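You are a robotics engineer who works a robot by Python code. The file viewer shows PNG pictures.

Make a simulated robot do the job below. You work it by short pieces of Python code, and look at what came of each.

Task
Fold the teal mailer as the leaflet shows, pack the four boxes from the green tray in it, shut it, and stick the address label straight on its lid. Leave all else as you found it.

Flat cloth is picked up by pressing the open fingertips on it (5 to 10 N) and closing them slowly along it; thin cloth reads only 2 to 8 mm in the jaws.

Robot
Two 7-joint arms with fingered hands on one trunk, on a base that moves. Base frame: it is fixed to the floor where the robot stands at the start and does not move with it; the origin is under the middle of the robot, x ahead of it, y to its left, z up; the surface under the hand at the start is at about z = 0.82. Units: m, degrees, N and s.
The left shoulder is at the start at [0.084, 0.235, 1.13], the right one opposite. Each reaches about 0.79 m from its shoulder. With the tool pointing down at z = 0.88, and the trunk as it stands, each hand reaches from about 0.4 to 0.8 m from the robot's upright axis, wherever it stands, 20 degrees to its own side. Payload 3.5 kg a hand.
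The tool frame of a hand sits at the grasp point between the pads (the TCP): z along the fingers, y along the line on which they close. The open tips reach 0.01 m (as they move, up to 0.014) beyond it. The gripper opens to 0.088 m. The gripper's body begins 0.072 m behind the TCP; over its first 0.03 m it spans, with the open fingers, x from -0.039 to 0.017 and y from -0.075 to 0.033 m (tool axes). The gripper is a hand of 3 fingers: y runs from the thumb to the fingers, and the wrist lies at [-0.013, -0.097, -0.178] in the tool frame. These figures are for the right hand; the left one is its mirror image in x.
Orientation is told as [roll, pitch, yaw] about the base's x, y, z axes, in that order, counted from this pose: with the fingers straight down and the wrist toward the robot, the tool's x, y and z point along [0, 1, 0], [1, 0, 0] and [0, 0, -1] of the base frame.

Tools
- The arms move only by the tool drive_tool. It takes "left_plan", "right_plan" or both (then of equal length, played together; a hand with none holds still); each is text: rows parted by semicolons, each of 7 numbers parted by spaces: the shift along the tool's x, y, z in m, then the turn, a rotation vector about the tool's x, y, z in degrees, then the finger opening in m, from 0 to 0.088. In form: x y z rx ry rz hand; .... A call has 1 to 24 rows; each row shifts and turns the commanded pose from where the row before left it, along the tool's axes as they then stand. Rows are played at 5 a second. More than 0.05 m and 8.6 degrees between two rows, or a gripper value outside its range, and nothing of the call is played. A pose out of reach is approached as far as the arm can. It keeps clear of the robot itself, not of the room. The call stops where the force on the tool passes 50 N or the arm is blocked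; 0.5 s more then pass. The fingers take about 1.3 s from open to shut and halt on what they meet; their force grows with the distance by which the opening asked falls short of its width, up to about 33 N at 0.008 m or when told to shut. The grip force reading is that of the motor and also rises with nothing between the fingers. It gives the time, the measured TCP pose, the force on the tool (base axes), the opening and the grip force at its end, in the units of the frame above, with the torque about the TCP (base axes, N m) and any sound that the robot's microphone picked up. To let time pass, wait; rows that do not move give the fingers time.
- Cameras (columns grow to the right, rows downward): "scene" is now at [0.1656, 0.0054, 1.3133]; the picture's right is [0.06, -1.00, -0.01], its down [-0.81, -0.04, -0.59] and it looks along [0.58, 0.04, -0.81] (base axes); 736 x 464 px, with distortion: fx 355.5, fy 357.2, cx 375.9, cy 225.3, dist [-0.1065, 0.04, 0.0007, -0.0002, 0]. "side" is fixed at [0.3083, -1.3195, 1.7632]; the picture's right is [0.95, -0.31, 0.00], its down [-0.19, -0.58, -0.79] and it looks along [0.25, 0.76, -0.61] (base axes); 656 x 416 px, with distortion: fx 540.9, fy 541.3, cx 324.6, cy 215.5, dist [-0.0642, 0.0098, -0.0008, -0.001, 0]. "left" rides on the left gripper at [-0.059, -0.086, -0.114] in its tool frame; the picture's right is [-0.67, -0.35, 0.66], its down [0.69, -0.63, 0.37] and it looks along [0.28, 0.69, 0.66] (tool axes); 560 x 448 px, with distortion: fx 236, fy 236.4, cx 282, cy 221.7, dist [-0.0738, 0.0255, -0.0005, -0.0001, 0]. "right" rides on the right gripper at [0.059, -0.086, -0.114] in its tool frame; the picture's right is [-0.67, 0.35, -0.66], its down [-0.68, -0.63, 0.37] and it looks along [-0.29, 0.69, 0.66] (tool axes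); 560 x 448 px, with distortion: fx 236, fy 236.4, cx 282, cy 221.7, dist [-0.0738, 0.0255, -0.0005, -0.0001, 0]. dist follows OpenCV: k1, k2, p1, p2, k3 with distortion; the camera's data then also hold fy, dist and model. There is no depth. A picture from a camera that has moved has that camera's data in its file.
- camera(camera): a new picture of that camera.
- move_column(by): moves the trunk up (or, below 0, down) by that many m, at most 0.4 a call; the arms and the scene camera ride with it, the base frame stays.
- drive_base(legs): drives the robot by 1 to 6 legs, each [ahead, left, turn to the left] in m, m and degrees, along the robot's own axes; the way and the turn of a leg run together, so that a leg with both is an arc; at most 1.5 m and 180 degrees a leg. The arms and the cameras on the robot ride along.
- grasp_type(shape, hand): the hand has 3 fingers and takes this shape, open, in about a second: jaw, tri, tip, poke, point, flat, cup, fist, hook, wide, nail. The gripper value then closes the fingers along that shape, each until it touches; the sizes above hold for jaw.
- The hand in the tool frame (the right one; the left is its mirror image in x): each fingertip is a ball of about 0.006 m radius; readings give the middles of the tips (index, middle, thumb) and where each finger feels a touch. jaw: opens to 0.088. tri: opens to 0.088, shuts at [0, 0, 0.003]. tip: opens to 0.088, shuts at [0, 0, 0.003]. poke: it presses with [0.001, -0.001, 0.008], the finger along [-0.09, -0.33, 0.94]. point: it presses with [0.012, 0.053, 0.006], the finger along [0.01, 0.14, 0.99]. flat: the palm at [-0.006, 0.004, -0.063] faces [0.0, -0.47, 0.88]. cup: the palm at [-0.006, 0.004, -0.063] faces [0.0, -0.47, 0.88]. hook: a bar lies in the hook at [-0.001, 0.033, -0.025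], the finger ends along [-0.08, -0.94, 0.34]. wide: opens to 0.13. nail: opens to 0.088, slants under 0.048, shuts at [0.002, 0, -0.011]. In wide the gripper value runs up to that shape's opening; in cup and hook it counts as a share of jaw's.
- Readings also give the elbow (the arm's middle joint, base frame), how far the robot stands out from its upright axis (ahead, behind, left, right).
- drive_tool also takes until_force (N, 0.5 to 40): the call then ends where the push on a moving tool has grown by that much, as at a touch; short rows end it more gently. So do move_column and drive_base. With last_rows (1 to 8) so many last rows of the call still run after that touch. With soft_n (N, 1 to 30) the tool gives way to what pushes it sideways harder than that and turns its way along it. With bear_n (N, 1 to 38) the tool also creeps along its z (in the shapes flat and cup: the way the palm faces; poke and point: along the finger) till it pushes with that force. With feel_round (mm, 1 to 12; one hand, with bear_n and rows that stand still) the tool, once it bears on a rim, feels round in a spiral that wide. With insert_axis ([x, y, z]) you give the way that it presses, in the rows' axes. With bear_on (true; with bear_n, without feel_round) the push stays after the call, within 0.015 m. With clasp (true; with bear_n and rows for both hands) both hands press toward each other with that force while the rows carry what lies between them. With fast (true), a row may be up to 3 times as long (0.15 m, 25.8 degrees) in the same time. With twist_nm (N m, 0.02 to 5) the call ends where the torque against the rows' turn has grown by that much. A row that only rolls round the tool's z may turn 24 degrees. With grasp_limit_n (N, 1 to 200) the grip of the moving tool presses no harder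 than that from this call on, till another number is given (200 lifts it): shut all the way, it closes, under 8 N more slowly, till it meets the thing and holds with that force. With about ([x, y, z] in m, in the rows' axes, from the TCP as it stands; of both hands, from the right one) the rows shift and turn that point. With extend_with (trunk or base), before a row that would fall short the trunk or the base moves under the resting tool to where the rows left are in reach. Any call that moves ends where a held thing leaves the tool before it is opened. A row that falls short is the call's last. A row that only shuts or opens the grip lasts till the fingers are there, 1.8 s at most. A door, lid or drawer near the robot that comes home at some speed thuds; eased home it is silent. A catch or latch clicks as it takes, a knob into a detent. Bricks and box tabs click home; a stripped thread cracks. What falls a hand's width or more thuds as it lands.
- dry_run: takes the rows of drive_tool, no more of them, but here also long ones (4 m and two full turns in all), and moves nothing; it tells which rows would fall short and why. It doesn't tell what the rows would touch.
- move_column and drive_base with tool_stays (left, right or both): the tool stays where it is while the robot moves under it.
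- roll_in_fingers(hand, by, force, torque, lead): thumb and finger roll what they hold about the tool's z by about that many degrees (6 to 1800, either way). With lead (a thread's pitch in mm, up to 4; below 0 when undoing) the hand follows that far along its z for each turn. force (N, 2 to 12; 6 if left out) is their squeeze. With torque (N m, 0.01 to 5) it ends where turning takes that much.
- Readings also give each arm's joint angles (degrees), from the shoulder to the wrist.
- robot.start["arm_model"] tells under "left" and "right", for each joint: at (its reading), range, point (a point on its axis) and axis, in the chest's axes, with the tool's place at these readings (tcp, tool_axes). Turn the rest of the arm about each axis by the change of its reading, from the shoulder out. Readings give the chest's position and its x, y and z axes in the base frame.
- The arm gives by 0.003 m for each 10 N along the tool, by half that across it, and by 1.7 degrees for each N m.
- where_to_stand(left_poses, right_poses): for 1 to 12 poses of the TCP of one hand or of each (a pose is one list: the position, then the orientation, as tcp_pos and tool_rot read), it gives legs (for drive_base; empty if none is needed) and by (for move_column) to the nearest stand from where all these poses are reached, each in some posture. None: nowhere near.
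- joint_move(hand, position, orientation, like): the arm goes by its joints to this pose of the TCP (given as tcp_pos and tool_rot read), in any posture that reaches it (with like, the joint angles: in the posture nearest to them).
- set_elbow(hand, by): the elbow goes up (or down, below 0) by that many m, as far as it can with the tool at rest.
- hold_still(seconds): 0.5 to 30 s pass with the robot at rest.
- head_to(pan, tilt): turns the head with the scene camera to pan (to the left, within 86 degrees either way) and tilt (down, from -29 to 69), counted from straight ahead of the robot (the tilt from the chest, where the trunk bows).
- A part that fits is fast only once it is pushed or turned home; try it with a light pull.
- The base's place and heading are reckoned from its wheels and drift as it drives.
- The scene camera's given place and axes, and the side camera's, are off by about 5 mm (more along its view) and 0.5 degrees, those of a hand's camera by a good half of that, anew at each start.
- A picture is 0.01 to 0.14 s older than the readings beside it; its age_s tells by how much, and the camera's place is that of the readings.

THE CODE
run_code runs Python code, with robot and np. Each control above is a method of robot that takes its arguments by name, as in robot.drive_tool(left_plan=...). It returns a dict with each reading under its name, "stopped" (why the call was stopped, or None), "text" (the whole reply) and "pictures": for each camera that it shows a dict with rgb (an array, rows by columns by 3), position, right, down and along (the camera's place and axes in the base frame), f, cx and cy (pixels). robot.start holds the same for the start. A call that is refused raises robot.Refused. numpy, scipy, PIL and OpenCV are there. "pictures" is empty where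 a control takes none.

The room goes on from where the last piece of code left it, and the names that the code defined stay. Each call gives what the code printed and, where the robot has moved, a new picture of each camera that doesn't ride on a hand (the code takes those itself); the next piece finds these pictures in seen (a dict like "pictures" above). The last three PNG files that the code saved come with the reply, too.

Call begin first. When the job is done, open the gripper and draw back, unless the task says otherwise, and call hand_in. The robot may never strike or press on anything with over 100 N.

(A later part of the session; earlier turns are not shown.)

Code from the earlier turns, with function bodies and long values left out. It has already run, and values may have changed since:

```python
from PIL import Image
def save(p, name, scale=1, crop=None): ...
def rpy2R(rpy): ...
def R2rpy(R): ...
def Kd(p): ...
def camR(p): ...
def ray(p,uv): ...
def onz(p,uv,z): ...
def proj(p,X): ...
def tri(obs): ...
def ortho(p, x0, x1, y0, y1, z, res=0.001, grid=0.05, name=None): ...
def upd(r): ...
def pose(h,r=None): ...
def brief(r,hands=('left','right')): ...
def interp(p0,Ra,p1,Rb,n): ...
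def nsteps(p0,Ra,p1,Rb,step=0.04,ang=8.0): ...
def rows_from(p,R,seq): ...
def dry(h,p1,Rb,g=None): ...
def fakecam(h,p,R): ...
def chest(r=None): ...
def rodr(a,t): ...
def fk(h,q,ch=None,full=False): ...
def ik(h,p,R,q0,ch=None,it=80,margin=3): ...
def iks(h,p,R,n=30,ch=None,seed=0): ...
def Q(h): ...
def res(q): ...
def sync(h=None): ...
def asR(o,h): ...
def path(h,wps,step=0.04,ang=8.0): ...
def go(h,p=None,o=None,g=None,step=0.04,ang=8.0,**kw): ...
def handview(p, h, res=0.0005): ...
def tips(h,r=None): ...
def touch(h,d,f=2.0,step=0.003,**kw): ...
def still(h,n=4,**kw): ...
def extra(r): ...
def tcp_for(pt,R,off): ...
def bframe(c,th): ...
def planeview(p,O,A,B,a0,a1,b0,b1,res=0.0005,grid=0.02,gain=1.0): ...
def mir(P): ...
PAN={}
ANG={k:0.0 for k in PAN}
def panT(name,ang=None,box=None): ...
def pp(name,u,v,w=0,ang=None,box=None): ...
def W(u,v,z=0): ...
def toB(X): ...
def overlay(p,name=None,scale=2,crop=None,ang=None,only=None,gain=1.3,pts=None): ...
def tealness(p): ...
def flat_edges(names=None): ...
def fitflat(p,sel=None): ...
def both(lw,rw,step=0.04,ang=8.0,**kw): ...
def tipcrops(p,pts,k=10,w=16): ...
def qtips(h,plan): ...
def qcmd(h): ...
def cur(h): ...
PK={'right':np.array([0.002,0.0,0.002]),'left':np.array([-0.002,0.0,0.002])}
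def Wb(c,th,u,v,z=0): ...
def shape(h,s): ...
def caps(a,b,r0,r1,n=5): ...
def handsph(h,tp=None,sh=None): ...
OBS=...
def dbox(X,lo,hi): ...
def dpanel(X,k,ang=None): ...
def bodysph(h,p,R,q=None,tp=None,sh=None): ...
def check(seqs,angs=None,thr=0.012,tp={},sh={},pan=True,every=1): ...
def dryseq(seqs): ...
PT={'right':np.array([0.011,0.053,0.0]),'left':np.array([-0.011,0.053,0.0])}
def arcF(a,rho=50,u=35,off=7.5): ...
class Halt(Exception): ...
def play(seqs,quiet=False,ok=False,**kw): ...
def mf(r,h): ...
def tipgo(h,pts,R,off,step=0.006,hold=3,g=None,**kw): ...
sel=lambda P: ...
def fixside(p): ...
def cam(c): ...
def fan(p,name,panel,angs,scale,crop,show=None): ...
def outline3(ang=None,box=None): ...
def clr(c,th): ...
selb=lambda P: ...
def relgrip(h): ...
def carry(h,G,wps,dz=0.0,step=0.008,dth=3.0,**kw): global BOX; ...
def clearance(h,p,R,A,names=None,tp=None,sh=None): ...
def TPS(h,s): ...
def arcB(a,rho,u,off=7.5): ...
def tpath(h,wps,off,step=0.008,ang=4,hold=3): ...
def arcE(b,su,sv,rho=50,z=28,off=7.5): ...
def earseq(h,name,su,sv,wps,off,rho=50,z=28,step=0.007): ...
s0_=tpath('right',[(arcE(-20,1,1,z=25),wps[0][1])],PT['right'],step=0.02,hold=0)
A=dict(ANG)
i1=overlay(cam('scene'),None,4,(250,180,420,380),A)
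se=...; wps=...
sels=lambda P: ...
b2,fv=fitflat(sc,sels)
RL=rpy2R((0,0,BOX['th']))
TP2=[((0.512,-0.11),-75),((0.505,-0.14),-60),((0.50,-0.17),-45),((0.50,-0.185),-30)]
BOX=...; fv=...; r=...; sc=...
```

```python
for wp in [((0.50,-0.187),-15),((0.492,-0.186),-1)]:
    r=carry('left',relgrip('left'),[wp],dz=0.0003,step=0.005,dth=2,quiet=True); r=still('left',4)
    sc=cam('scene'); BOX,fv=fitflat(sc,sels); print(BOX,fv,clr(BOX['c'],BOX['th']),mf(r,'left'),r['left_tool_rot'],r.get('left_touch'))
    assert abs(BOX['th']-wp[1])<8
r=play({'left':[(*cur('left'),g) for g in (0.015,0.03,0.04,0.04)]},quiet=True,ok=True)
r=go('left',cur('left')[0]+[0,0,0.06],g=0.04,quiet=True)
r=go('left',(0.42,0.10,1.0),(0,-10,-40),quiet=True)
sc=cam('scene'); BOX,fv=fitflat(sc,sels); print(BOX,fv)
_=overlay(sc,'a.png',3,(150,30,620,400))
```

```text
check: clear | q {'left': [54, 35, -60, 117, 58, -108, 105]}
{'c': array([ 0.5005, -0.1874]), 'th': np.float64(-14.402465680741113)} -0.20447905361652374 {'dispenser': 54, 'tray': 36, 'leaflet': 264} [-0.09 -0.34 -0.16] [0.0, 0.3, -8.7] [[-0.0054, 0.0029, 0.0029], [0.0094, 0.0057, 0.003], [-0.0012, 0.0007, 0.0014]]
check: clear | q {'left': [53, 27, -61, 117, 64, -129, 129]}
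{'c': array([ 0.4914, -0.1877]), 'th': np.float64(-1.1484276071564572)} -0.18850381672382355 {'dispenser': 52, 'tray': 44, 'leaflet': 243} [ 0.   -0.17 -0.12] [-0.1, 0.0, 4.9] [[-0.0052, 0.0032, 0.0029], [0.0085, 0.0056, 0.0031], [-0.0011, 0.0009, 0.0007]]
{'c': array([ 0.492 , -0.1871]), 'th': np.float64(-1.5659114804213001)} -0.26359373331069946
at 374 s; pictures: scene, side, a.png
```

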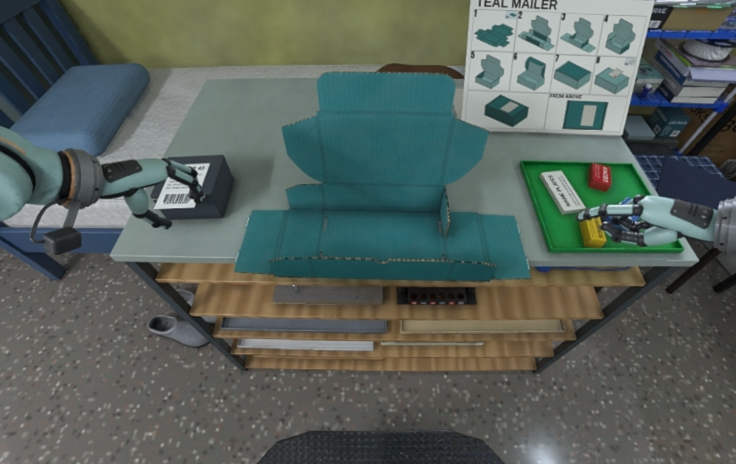

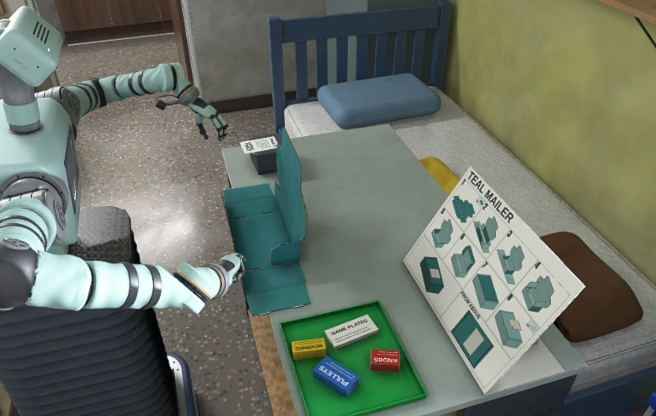

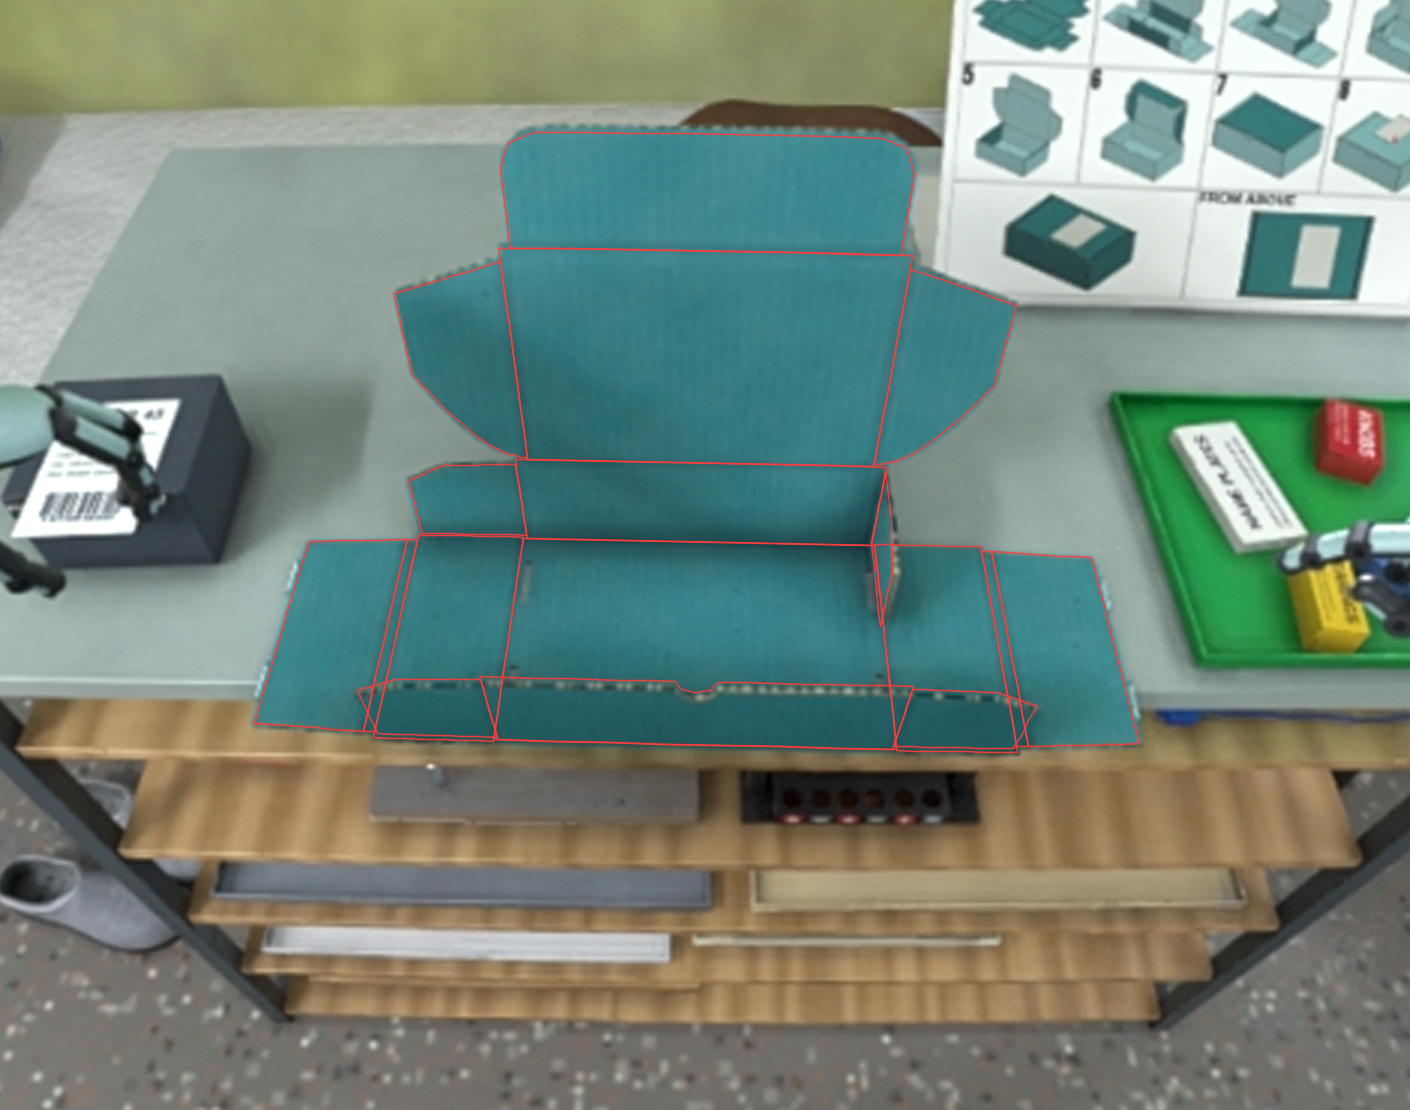

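```python
ANG['F']=87.5; ANG['eBR']=89
shape('right','poke'); shape('left','point')
def holdpath(h,u,v,rpy,z0=130):
    R=rpy2R(rpy); return path(h,[(tcp_for(W(u,v,z0),R,PK[h]),R),(tcp_for(W(u,v,18),R,PK[h]),R)],step=0.025)
def holddown(h,n=12):
    r=touch(h,(0,0,-0.016),2.5,step=0.002,quiet=True)
    assert r['stopped']
    r=play({h:[(*cur(h),0.088)]*8},bear_n=n,bear_on=True,quiet=True); print('hold',h,mf(r,h),toB(tips(h)[0]),r.get(h+'_touch'))
sr=holdpath('right',-25,10,(0,-12,70))
wps=[(-18,(0,-4,-92)),(0,(0,-4,-92)),(60,(0,-6,-88)),(124,(0,-10,-80))]
se,ae=earseq('left','eBL',-1,1,wps,PT['left'],rho=52,z=28)
s0_=tpath('left',[(W(-215,60,150),(0,-4,-85)),(W(-195,102,60),wps[0][1]),(arcE(-18,-1,1,52),wps[0][1])],PT['left'],step=0.025,ang=7,hold=0)
check({'left':s0_+se,'right':sr},[ANG]*len(s0_)+ae); dryseq({'left':s0_+se,'right':sr})
```

```text
check: left/reach -4mm@10, left/indextip/eBL -4mm@23, left/index/eBL -3mm@16, left/thumbtip/eBL 1mm@16, right/indextip/base 9mm@19, left/thumb/eBL 10mm@16, right/indextip/table 12mm@19 | q {'left': [74, 16, 5, 3, 91, -95, -70], 'right': [65, 36, -70, 82, -105, 38, 149]}
left hand would fall short: row 9, 10, 11 (row 9: the arm is stretched; short by 0.022 m and 1.0 degrees; another posture of the arm reaches the last pose; with extend_with the robot looks for a place from which the rows are in reach)
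at 377 s; pictures: scene, side
```

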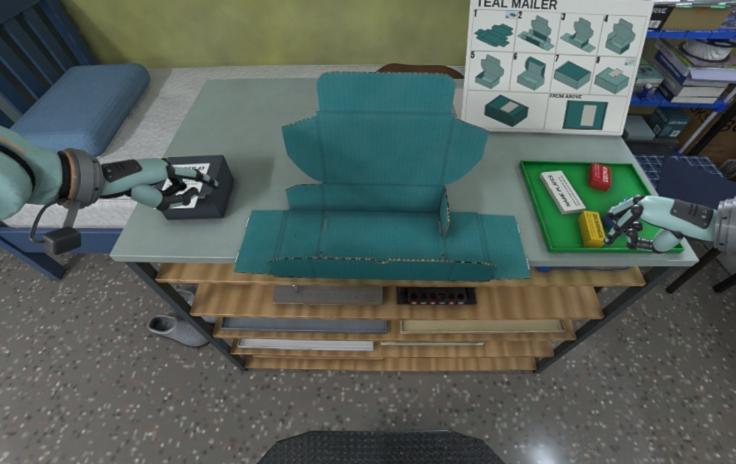

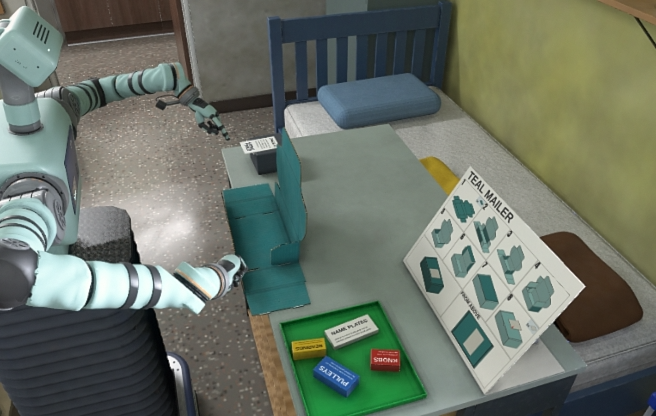

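```python
r=both([((0.42,0.10,1.03),(0,-5,-60))],[((0.38,-0.46,1.02),(0,-12,60))],quiet=True)
r=upd(robot.drive_base(legs=[[0.06,0,0]])); sync(); print(r['robot x, y, heading'])
sc=cam('scene'); BOX,fv=fitflat(sc,sels); print(BOX,fv)
sr=holdpath('right',-25,10,(0,-12,70))
se,ae=earseq('left','eBL',-1,1,wps,PT['left'],rho=52,z=28)
s0_=tpath('left',[(W(-215,60,150),(0,-4,-85)),(W(-195,102,60),wps[0][1]),(arcE(-18,-1,1,52),wps[0][1])],PT['left'],step=0.025,ang=7,hold=0)
check({'left':s0_+se,'right':sr},[ANG]*len(s0_)+ae); dryseq({'left':s0_+se,'right':sr}); print(Q('right'),Q('left'))
```

```text
[0.0412, -0.1747, 0.1]
{'c': array([ 0.492 , -0.1869]), 'th': np.float64(-1.4927526968530795)} -0.2774091362953186
check: left/index/eBL -2mm@14, left/indextip/eBL -1mm@14, left/thumbtip/eBL 3mm@14, right/indextip/base 9mm@17, right/indextip/table 11mm@17 | q {'left': [35, 38, -26, 91, 105, -81, -28], 'right': [54, 38, -62, 99, -128, 45, 162]}
every row is in reach
[ 14.3 105.  -14.2 122.2 -55.9  41.8 120.5] [ 31.   74.5  -7.5 114.3 124.9 -83.9   0.9]
at 380 s; pictures: scene, side
```

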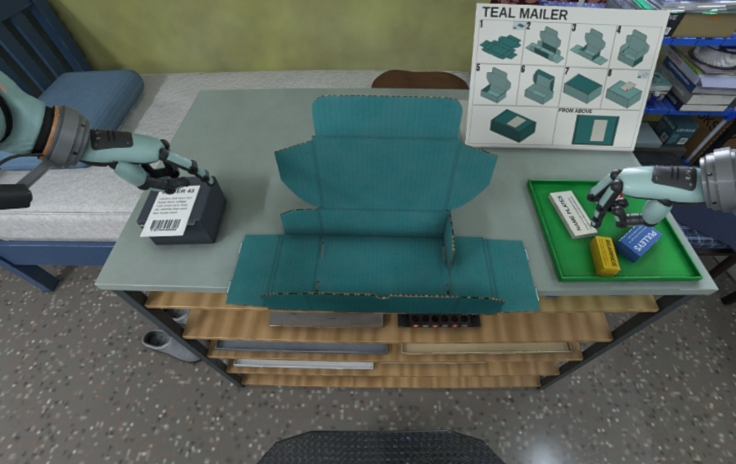

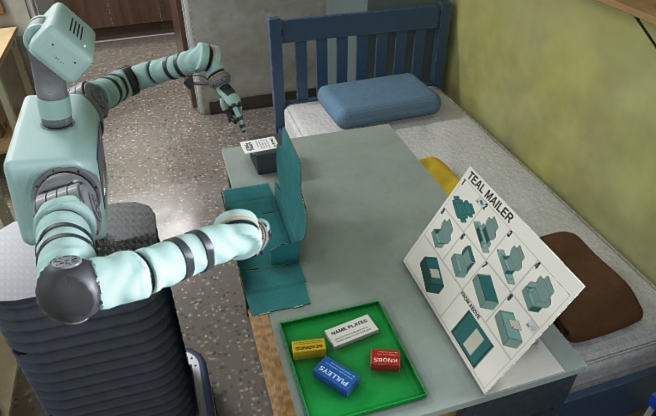

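```python
r=go('right',(0.36,-0.56,1.08),(0,-12,50),quiet=True)
def jsim(h,q1,n=15):
    q0=Q(h); out=[]
    for t in np.linspace(0,1,n):
        q=q0+(q1-q0)*t; P,R=fk(h,q); Bs=bodysph(h,P,R,q); X=np.array([b[1] for b in Bs]); rr=np.array([b[2] for b in Bs])
        d=min([(dbox(X,*v)-rr).min() for v in OBS.values()]+[(dpanel(X,k)-rr).min() for k in PAN]); out.append((np.round(P,2).tolist(),round(d*1000)))
    return out
p,R=cur('right'); q1,e=ik('right',p,R,[15,100,-10,120,124,-84,0]); print(Q('right'),q1,e)
print(jsim('right',q1,9))
```

```text
[ 39.7 142.7 -60.2 125.5  -5.5  51.   68.7] [-18.0247  70.6541  49.7274 122.1876 142.3847 -92.5891  -3.007 ] 1.126697564196698e-05
[([0.35, -0.56, 1.08], 238), ([0.43, -0.53, 1.09], 224), ([0.49, -0.5, 1.1], 179), ([0.52, -0.49, 1.1], 162), ([0.53, -0.5, 1.1], 160), ([0.52, -0.51, 1.08], 169), ([0.48, -0.52, 1.08], 191), ([0.42, -0.54, 1.07], 211), ([0.36, -0.56, 1.08], 235)]
at 382 s; pictures: scene, side
```

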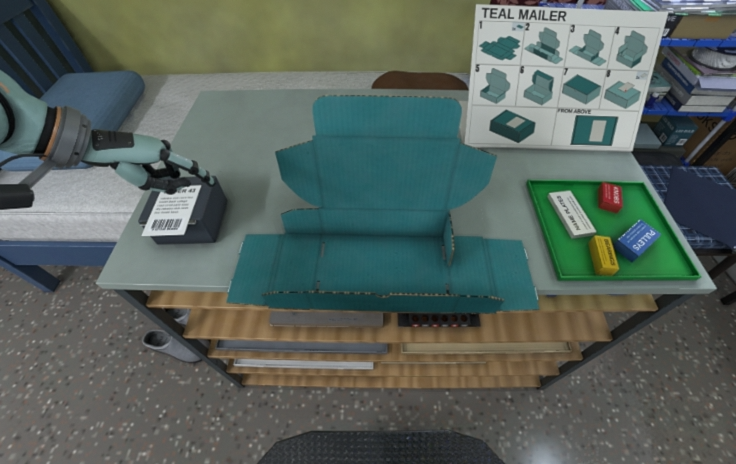

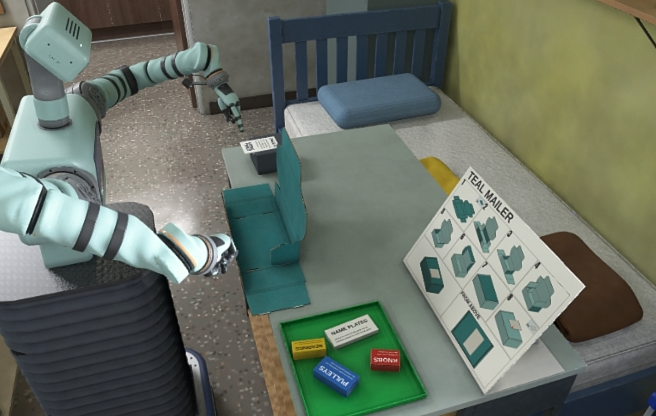

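```python
r=upd(robot.joint_move(hand='right',position=[0.42,-0.46,1.05],orientation=[0,-8,58],like=[31,74,-7,114,125,-84,0])); sync('right'); print(Q('right'),r['stopped'])
sr=holdpath('right',-25,10,(0,-12,70))
check({'right':sr}); r=play({'right':sr},quiet=True); holddown('right',12)
s0_=tpath('left',[(W(-215,60,150),(0,-4,-85)),(W(-195,102,60),wps[0][1]),(arcE(-18,-1,1,52),wps[0][1])],PT['left'],step=0.025,ang=7,hold=2)
r=play({'left':s0_}); print(toB(tips('left')))
_=overlay(cam('left'),'a.png',2,(100,50,560,448))
```

```text
[  8.3  81.5  13.5 125.8 128.6 -76.3  -0.2] None
check: right/indextip/base 9mm@17, right/indextip/table 11mm@17 | q {'right': [43, 29, -45, 98, 76, -61, -1]}
t=391.1 stopped=stopped in row 7 (right hand): the force on the tool changed by as much as was asked; the commanded pose now lies on the row's line, as far along as the tool got
 R p=[0.5047, -0.1631, 0.832] rot=[0.0, -11.9, 69.9] F=[0.7, -0.7, 0.2] T=[0.0, 0.02, -0.03] gap=0.0002 gf=0.0
  >> right joints allow a turn about the tool's z of: [90.0, -230.0]
  >> stopped in row 7 (right hand): the force on the tool changed by as much as was asked; the commanded pose now lies on the row's line, as far along as the tool got
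hold right [ 0.1   0.29 11.29] [-24.1252  10.3267   8.9727] [[0.0045, 0.0028, 0.0096], None, None]
t=395.9 stopped=None
 L p=[0.6078, 0.0252, 0.8436] rot=[0.0, -4.2, -92.1] F=[0.1, -0.1, -0.3] T=[0.02, 0.01, -0.01] gap=0.0807 gf=0.1
  >> left_mean force: [0.19, -0.28, -0.02]
  >> right_mean force: [-0.78, 0.82, 11.74]
  >> right_still pressing with: 12
  >> right_touch: [[0.004, 0.0047, 0.0085], -, -]
  >> left joints allow a turn about the tool's z of: [30.0, -210.0]
[[-162.9504   99.2893   28.3366]
 [-224.8547  118.2465   72.507 ]
 [-191.1541   94.788    48.5289]]
at 396 s; pictures: scene, side, a.png
```

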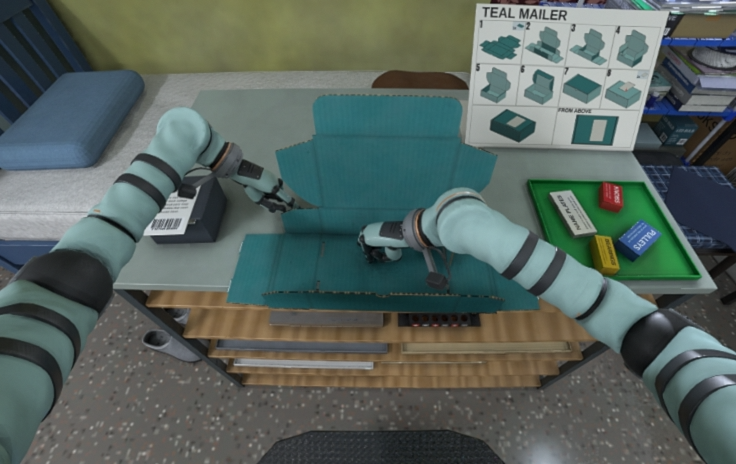

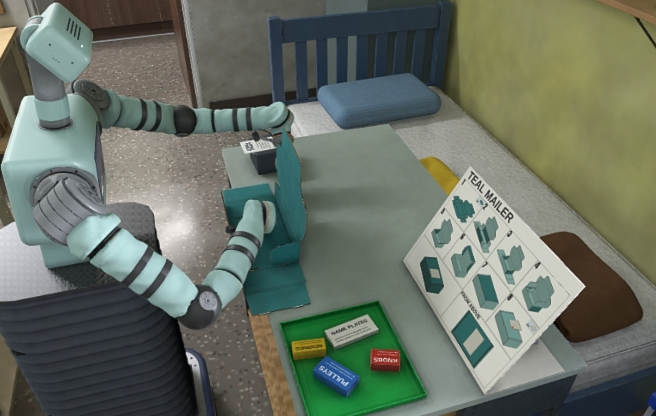

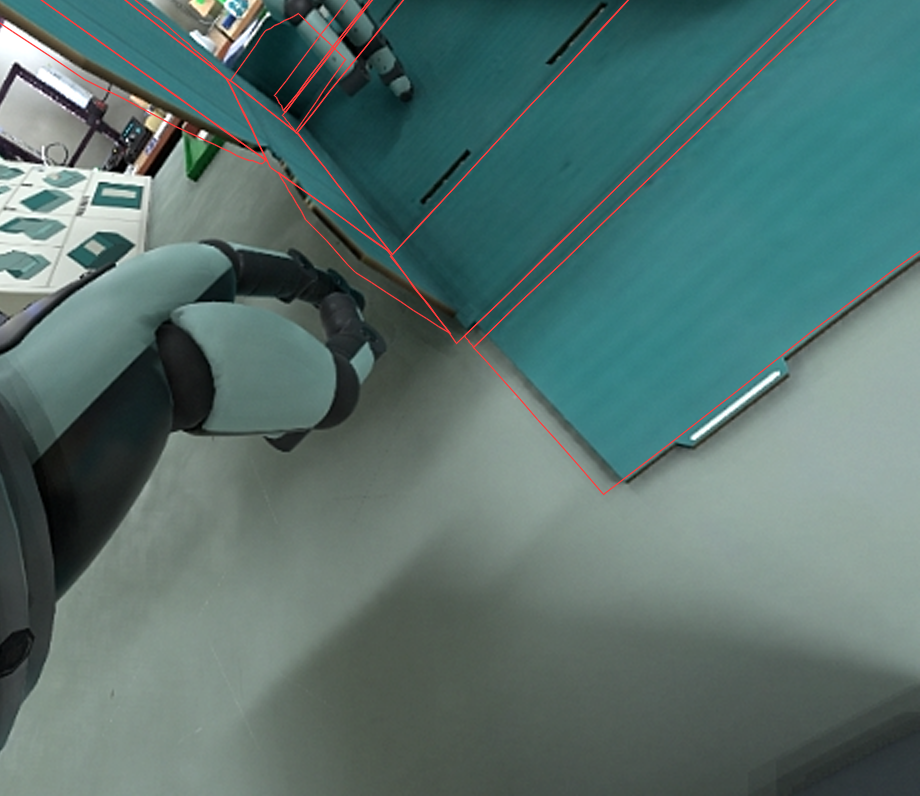

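```python
se,ae=earseq('left','eBL',-1,1,[(-18,(0,-4,-92)),(0,(0,-4,-92)),(60,(0,-6,-88))],PT['left'],rho=52,z=28)
r=play({'left':se+[se[-1]]*3},quiet=True); print(mf(r,'left'),toB(tips('left')[0]),r.get('left_touch'))
A=dict(ANG); A['eBL']=60; i1=overlay(cam('scene'),None,4,(220,150,400,330),A)
assert np.linalg.norm(mf(r,'left'))<4
se,ae=earseq('left','eBL',-1,1,[(60,(0,-6,-88)),(124,(0,-10,-80))],PT['left'],rho=52,z=28,step=0.005)
r=play({'left':se+[se[-1]]*4},quiet=True); print(mf(r,'left'),toB(tips('left')[0]),r.get('left_touch'))
A['eBL']=124; i2=overlay(cam('scene'),None,4,(220,150,400,330),A)
r=play({'left':tpath('left',[(W(-150,22,32),(0,-10,-80)),(W(-200,10,70),(0,-10,-75))],PT['left'],step=0.012)},quiet=True)
A['eBL']=90; i3=overlay(cam('scene'),None,4,(220,150,400,330),A)
Image.fromarray(np.hstack([i2,i3])).save('a.png')
```

```text
[ 0.72  0.72 -0.09] [-147.4504   32.1053   27.3744] [[-0.0162, 0.0569, -0.001], None, None]
[-0.41  0.71  0.14] [-91.7653  27.2894  29.9211] [[-0.0084, 0.0576, 0.0038], None, None]
at 408 s; pictures: scene, side, a.png
```

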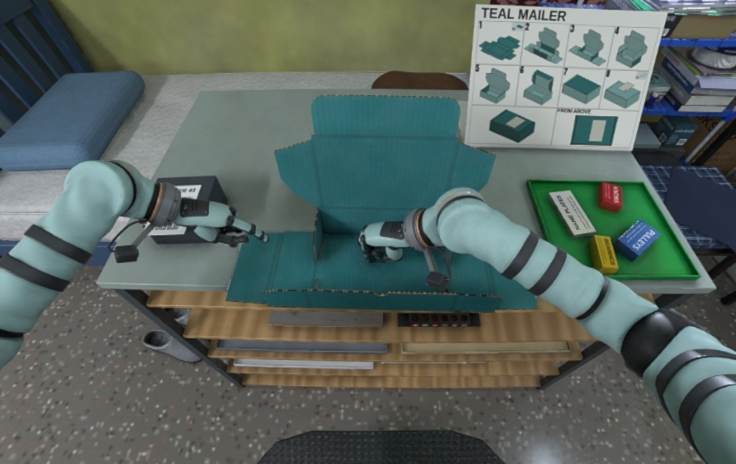

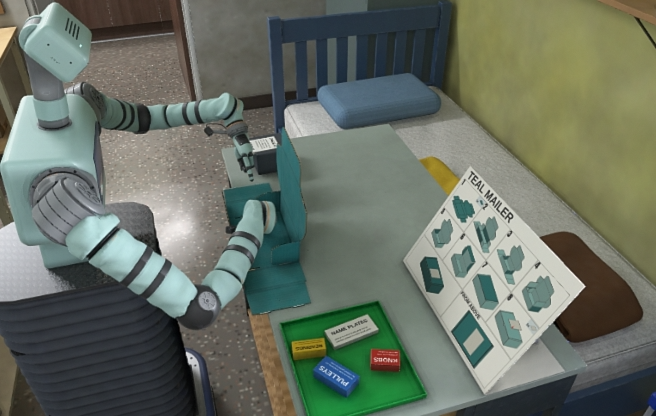

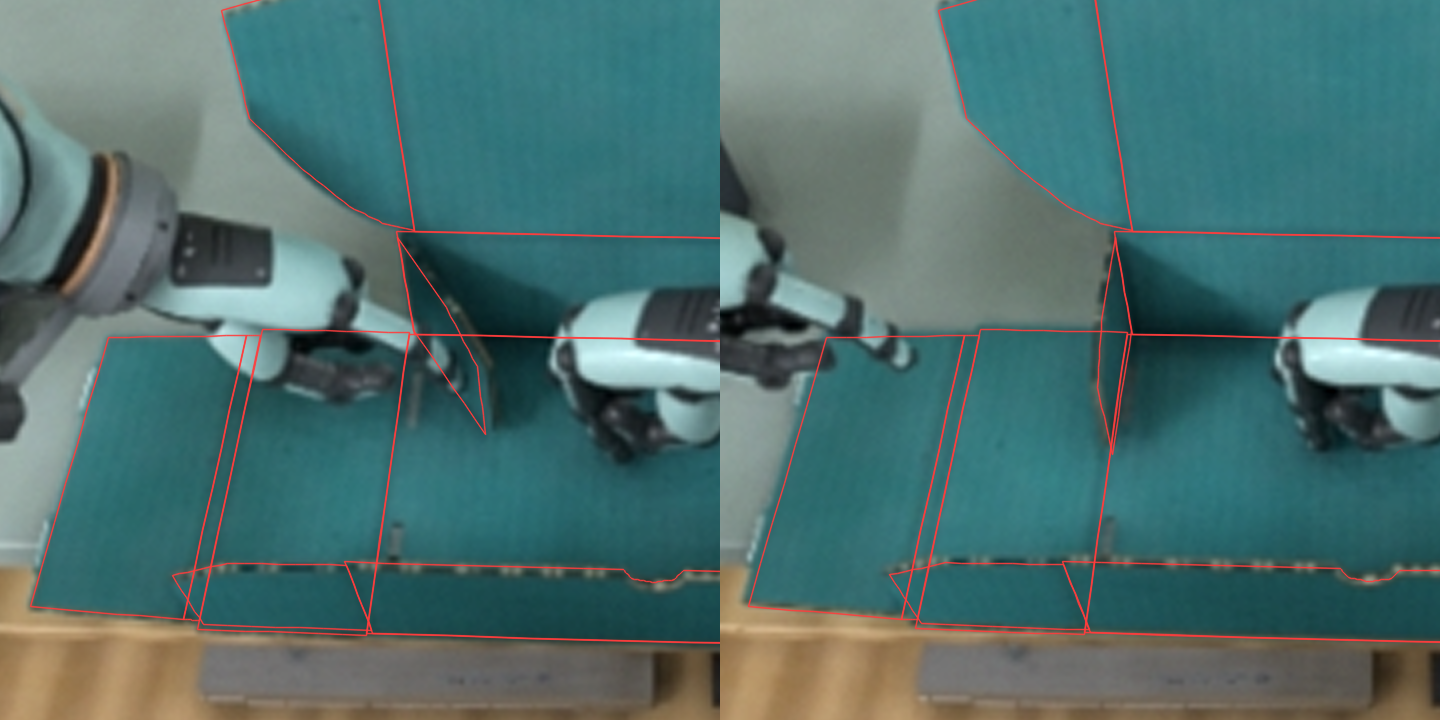

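```python
ANG['eBL']=89
wps=[(-18,(0,-12,-62)),(0,(0,-12,-62)),(60,(0,-14,-80)),(125,(0,-14,-98))]
se,ae=earseq('left','eFL',-1,-1,wps,PT['left'],rho=52,z=28,step=0.006)
s0_=tpath('left',[(W(-215,-40,110),(0,-10,-72)),(W(-200,-110,100),(0,-12,-65)),(arcE(-18,-1,-1,52),wps[0][1])],PT['left'],step=0.025,ang=7,hold=0)
check({'left':s0_+se},[ANG]*len(s0_)+ae); dryseq({'left':s0_+se})
```

```text
check: left/index/eFL -1mm@13, left/indextip/eFL -0mm@13, left/middle/eBL 4mm@33 | q {'left': [36, 38, -28, 88, 121, -91, -43]}
every row is in reach
at 408 s; pictures: scene, side
```

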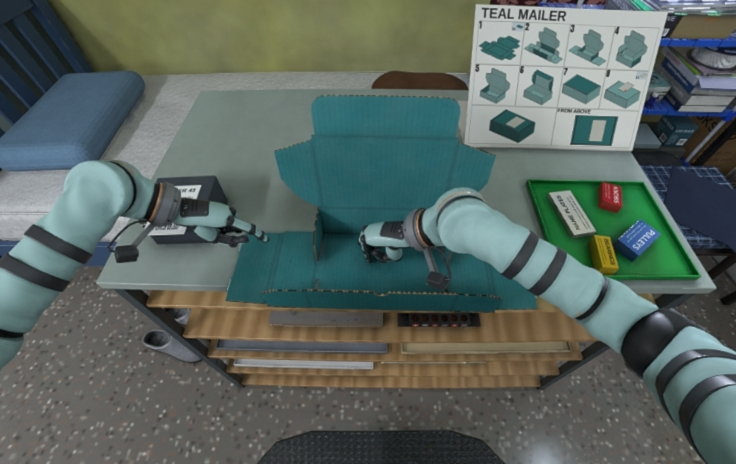

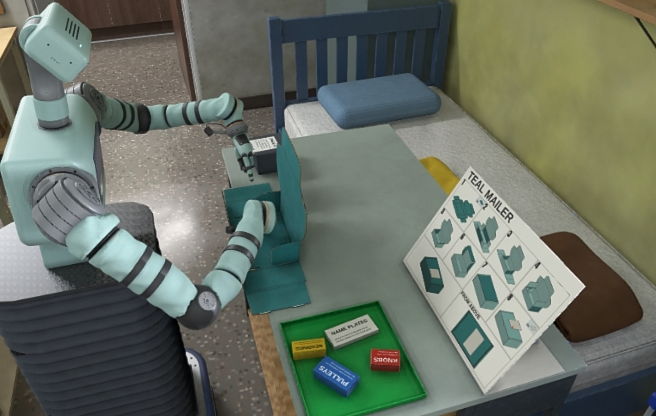

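```python
r=play({'left':s0_},quiet=True)
r=play({'left':se+[se[-1]]*4},quiet=True); print(mf(r,'left'),toB(tips('left')[0]),r.get('left_touch'))
A=dict(ANG); A['eFL']=125; i2=overlay(cam('scene'),None,4,(220,150,400,330),A)
r=play({'left':tpath('left',[(W(-150,-25,32),(0,-12,-90)),(W(-195,-30,90),(0,-10,-75))],PT['left'],step=0.012)},quiet=True)
A['eFL']=90; i3=overlay(cam('scene'),None,4,(220,150,400,330),A)
Image.fromarray(np.hstack([i2,i3])).save('a.png')
_=overlay(cam('left'),'b.png',2,(100,50,560,448),A)
```

```text
[ 0.22  0.85 -0.01] [-92.0099 -29.3171  28.3712] [[-0.0165, 0.058, 0.0039], None, None]
at 421 s; pictures: scene, side, a.png, b.png
```

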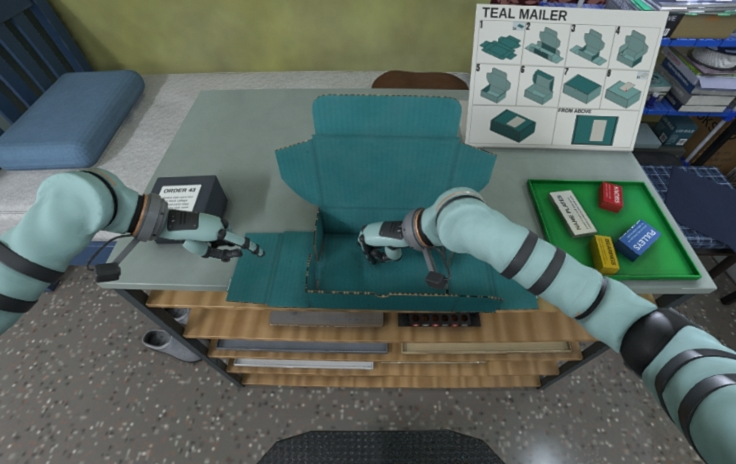

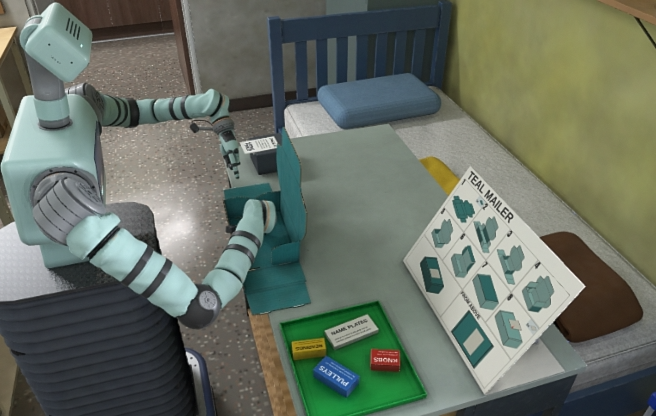

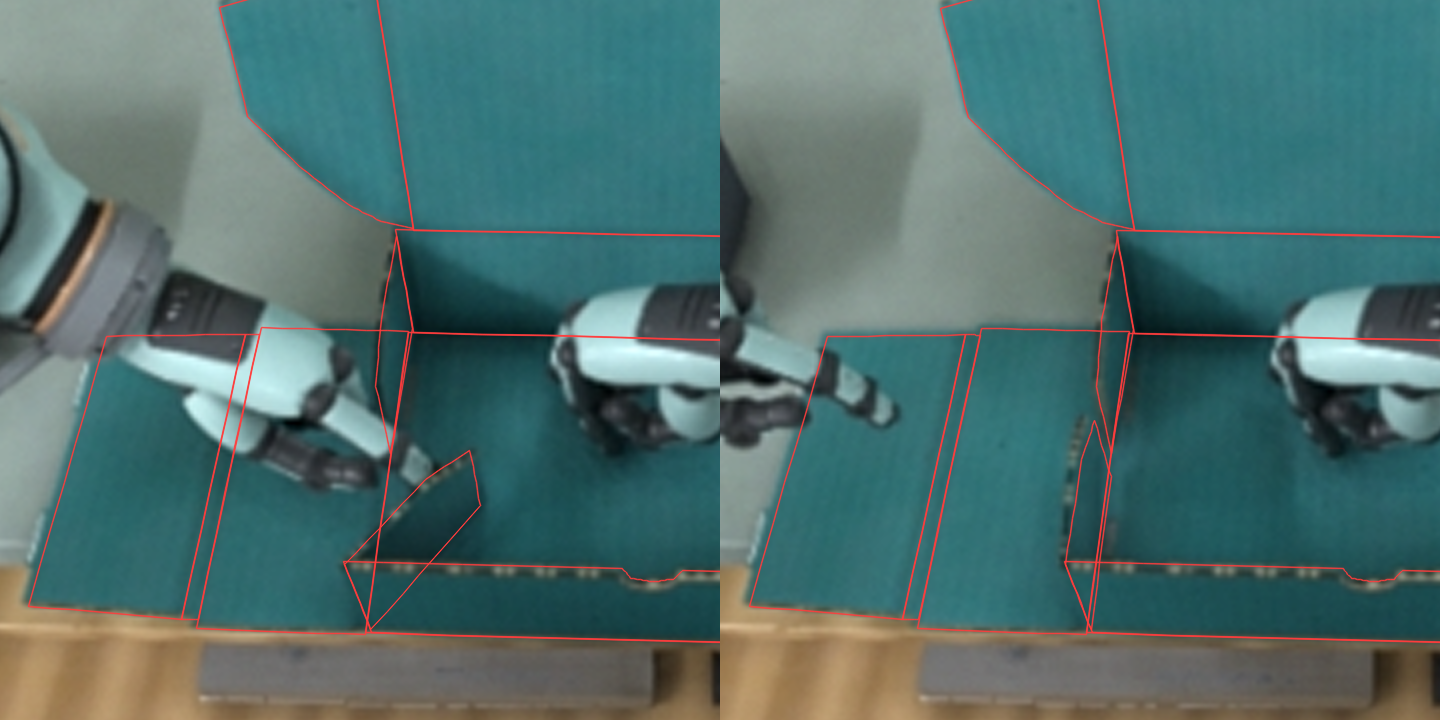

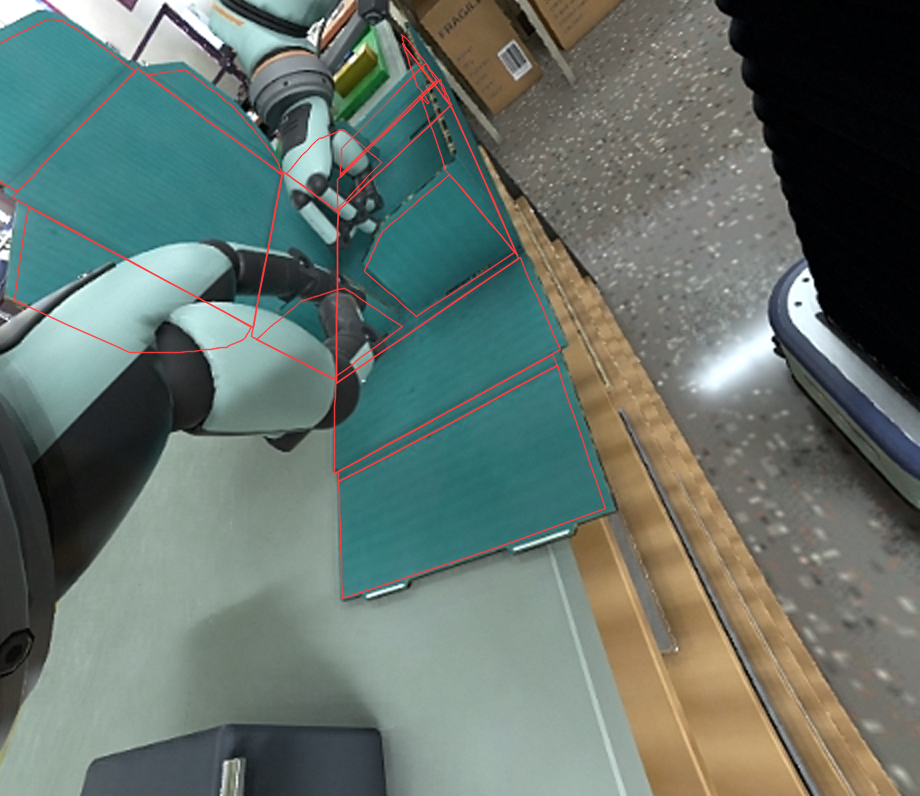

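```python
ANG['eFL']=86
sync('right'); r=go('right',cur('right')[0]+[0,0,0.03],step=0.015,quiet=True)
r=go('right',cur('right')[0]+[0,0,0.08],quiet=True)
r=go('right',tcp_for(W(200,-70,130),rpy2R((0,-10,70)),PT['right']),(0,-10,70),quiet=True)
r=go('left',cur('left')[0]+[0,0,0.05],quiet=True)
shape('right','point'); shape('left','poke')
sc=cam('scene'); b2,fv=fitflat(sc,sels); print(b2,fv,BOX)
sl=holdpath('left',0,10,(0,-12,-72)); check({'left':sl}); r=play({'left':sl},quiet=True); holddown('left',12)
wps=[(-18,(0,-12,62)),(0,(0,-12,62)),(60,(0,-14,80)),(128,(0,-14,98))]
se,ae=earseq('right','eFR',1,-1,wps,PT['right'],rho=52,z=28,step=0.006)
s0_=tpath('right',[(W(200,-110,100),(0,-12,65)),(arcE(-18,1,-1,52),wps[0][1])],PT['right'],step=0.025,ang=7,hold=0)
check({'right':s0_+se},[ANG]*len(s0_)+ae); dryseq({'right':s0_+se})
```

```text
{'c': array([ 0.4942, -0.1853]), 'th': np.float64(-1.6057114438237408)} -0.27193915843963623 {'c': array([ 0.492 , -0.1869]), 'th': np.float64(-1.4927526968530795)}
check: left/indextip/base 8mm@15, left/indextip/table 11mm@15 | q {'left': [41, 27, -41, 96, 79, -66, -5]}
t=435.8 stopped=stopped in row 7 (left hand): the force on the tool changed by as much as was asked; the commanded pose now lies on the row's line, as far along as the tool got
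 L p=[0.5047, -0.1857, 0.8317] rot=[0.0, -11.9, -72.2] F=[-0.2, 0.3, -0.4] T=[0.02, -0.01, -0.03] gap=0.0000 gf=0.2
  >> left joints allow a turn about the tool's z of: [230.0, -80.0]
  >> stopped in row 7 (left hand): the force on the tool changed by as much as was asked; the commanded pose now lies on the row's line, as far along as the tool got
hold left [-0.08  0.69 11.28] [-1.364   7.4314  8.4747] [[-0.0041, 0.0016, 0.0078], None, None]
check: right/index/eFR -1mm@9, right/indextip/eFR 0mm@30, right/middle/eBR 2mm@30 | q {'right': [37, 46, -35, 90, 126, -84, -47]}
every row is in reach
at 438 s; pictures: scene, side
```

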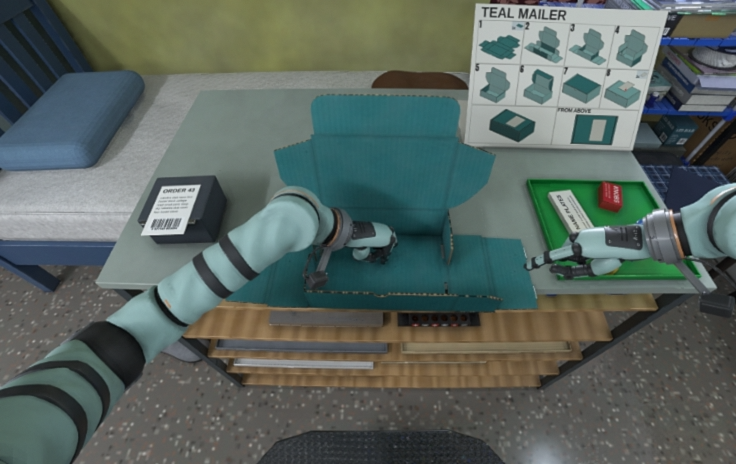

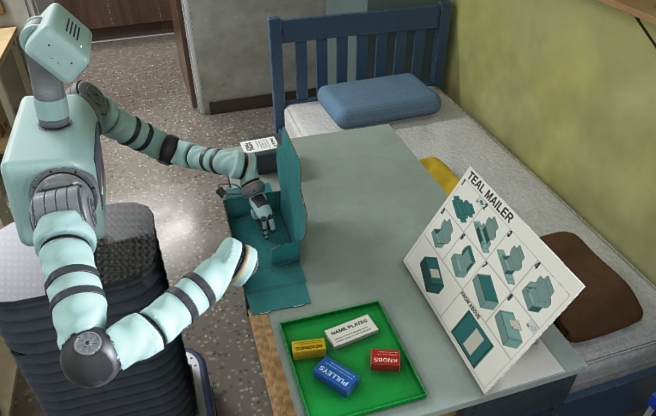

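```python
BOX=b2
se,ae=earseq('right','eFR',1,-1,wps,PT['right'],rho=52,z=28,step=0.006)
r=play({'right':s0_},quiet=True)
r=play({'right':se+[se[-1]]*4},quiet=True); print(mf(r,'right'),toB(tips('right')[0]),r.get('right_touch'))
A=dict(ANG); A['eFR']=128; i2=overlay(cam('scene'),None,4,(370,150,550,330),A)
r=play({'right':tpath('right',[(W(150,-25,32),(0,-12,90)),(W(215,-70,100),(0,-15,70))],PT['right'],step=0.012)},quiet=True)
A['eFR']=90; i3=overlay(cam('scene'),None,4,(370,150,550,330),A)
Image.fromarray(np.hstack([i2,i3])).save('a.png')
_=overlay(cam('right'),'b.png',2,(0,0,460,448),A)
```

```text
[ 0.18 -0.94  0.  ] [ 88.059  -29.6415  28.6262] [[0.0166, 0.0579, 0.0031], None, None]
at 451 s; pictures: scene, side, a.png, b.png
```

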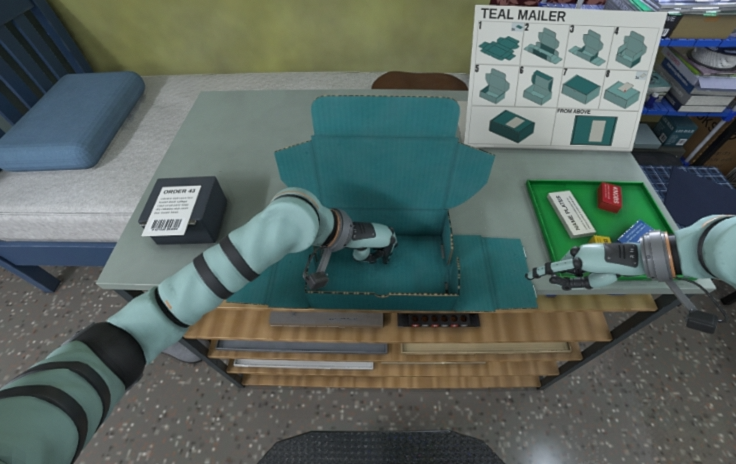

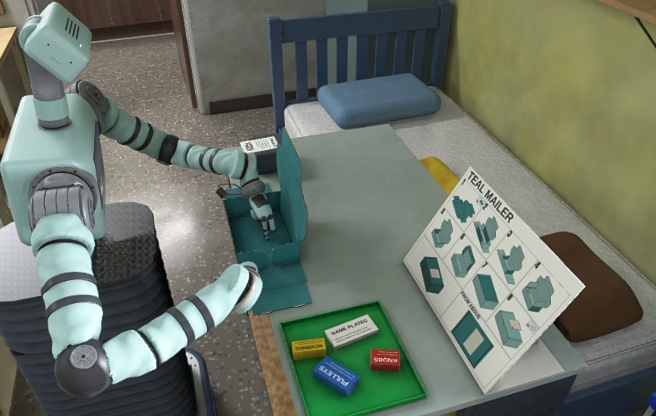

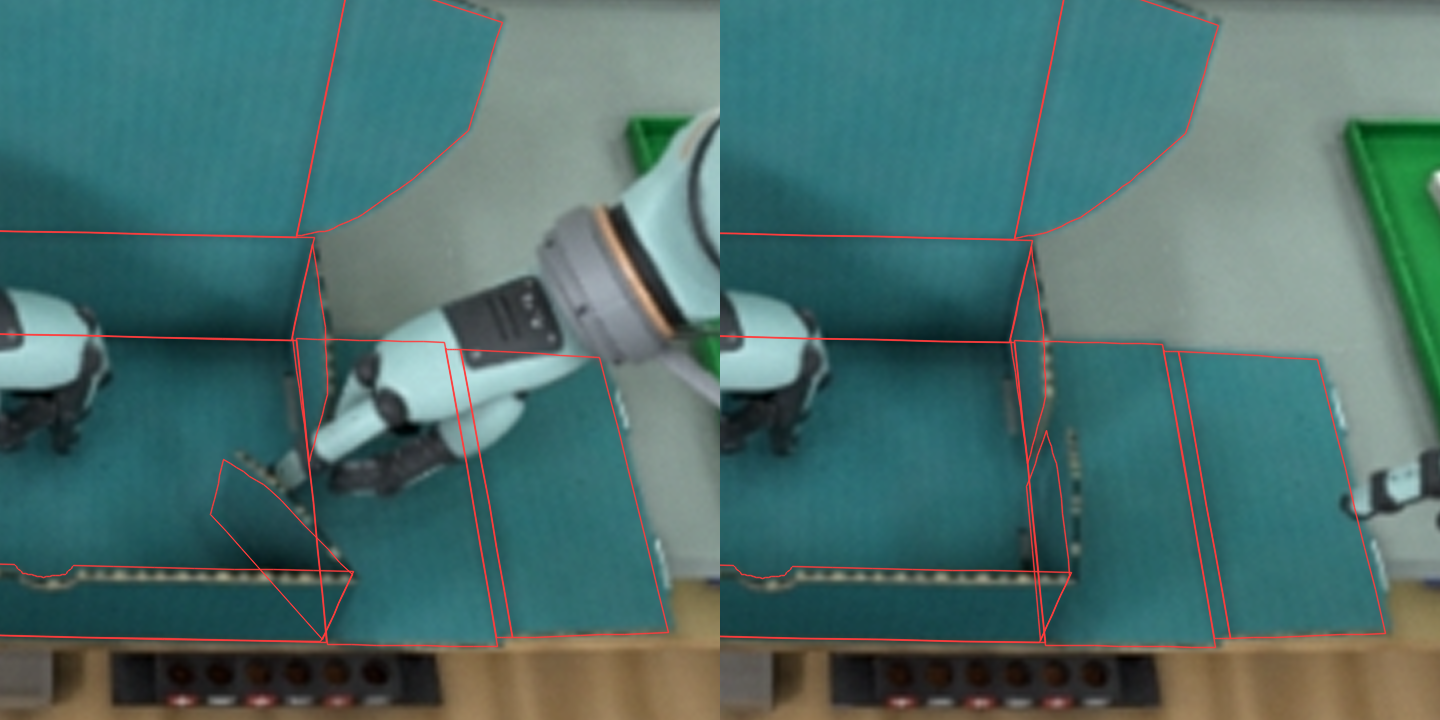

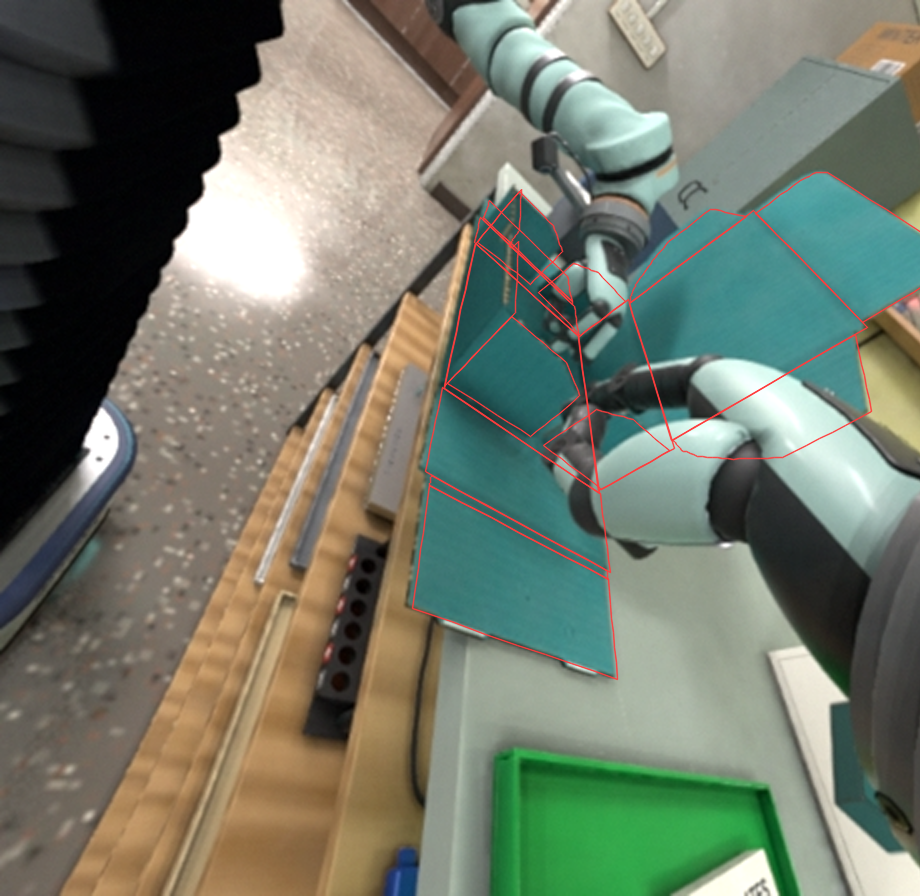

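```python
ANG['eFR']=82
se,ae=earseq('right','eFR',1,-1,[(65,(0,-14,85)),(134,(0,-14,98))],PT['right'],rho=50,z=28,step=0.006)
s0_=tpath('right',[(W(165,-30,50),(0,-14,82)),(arcE(65,1,-1,50),(0,-14,85))],PT['right'],step=0.02,ang=7,hold=0)
r=play({'right':s0_+se+[se[-1]]*4},quiet=True); print(mf(r,'right'),toB(tips('right')[0]),r.get('right_touch'))
r=play({'right':tpath('right',[(W(150,-25,32),(0,-12,90)),(W(235,-90,90),(0,-20,60))],PT['right'],step=0.012)},quiet=True)
A=dict(ANG); A['eFR']=90; _=overlay(cam('scene'),'a.png',4,(260,150,550,330),A)
```

```text
[ 0.69 -0.66 -0.01] [ 85.3576 -33.7456  29.0057] [[0.0165, 0.0579, 0.004], None, None]
at 460 s; pictures: scene, side, a.png
```

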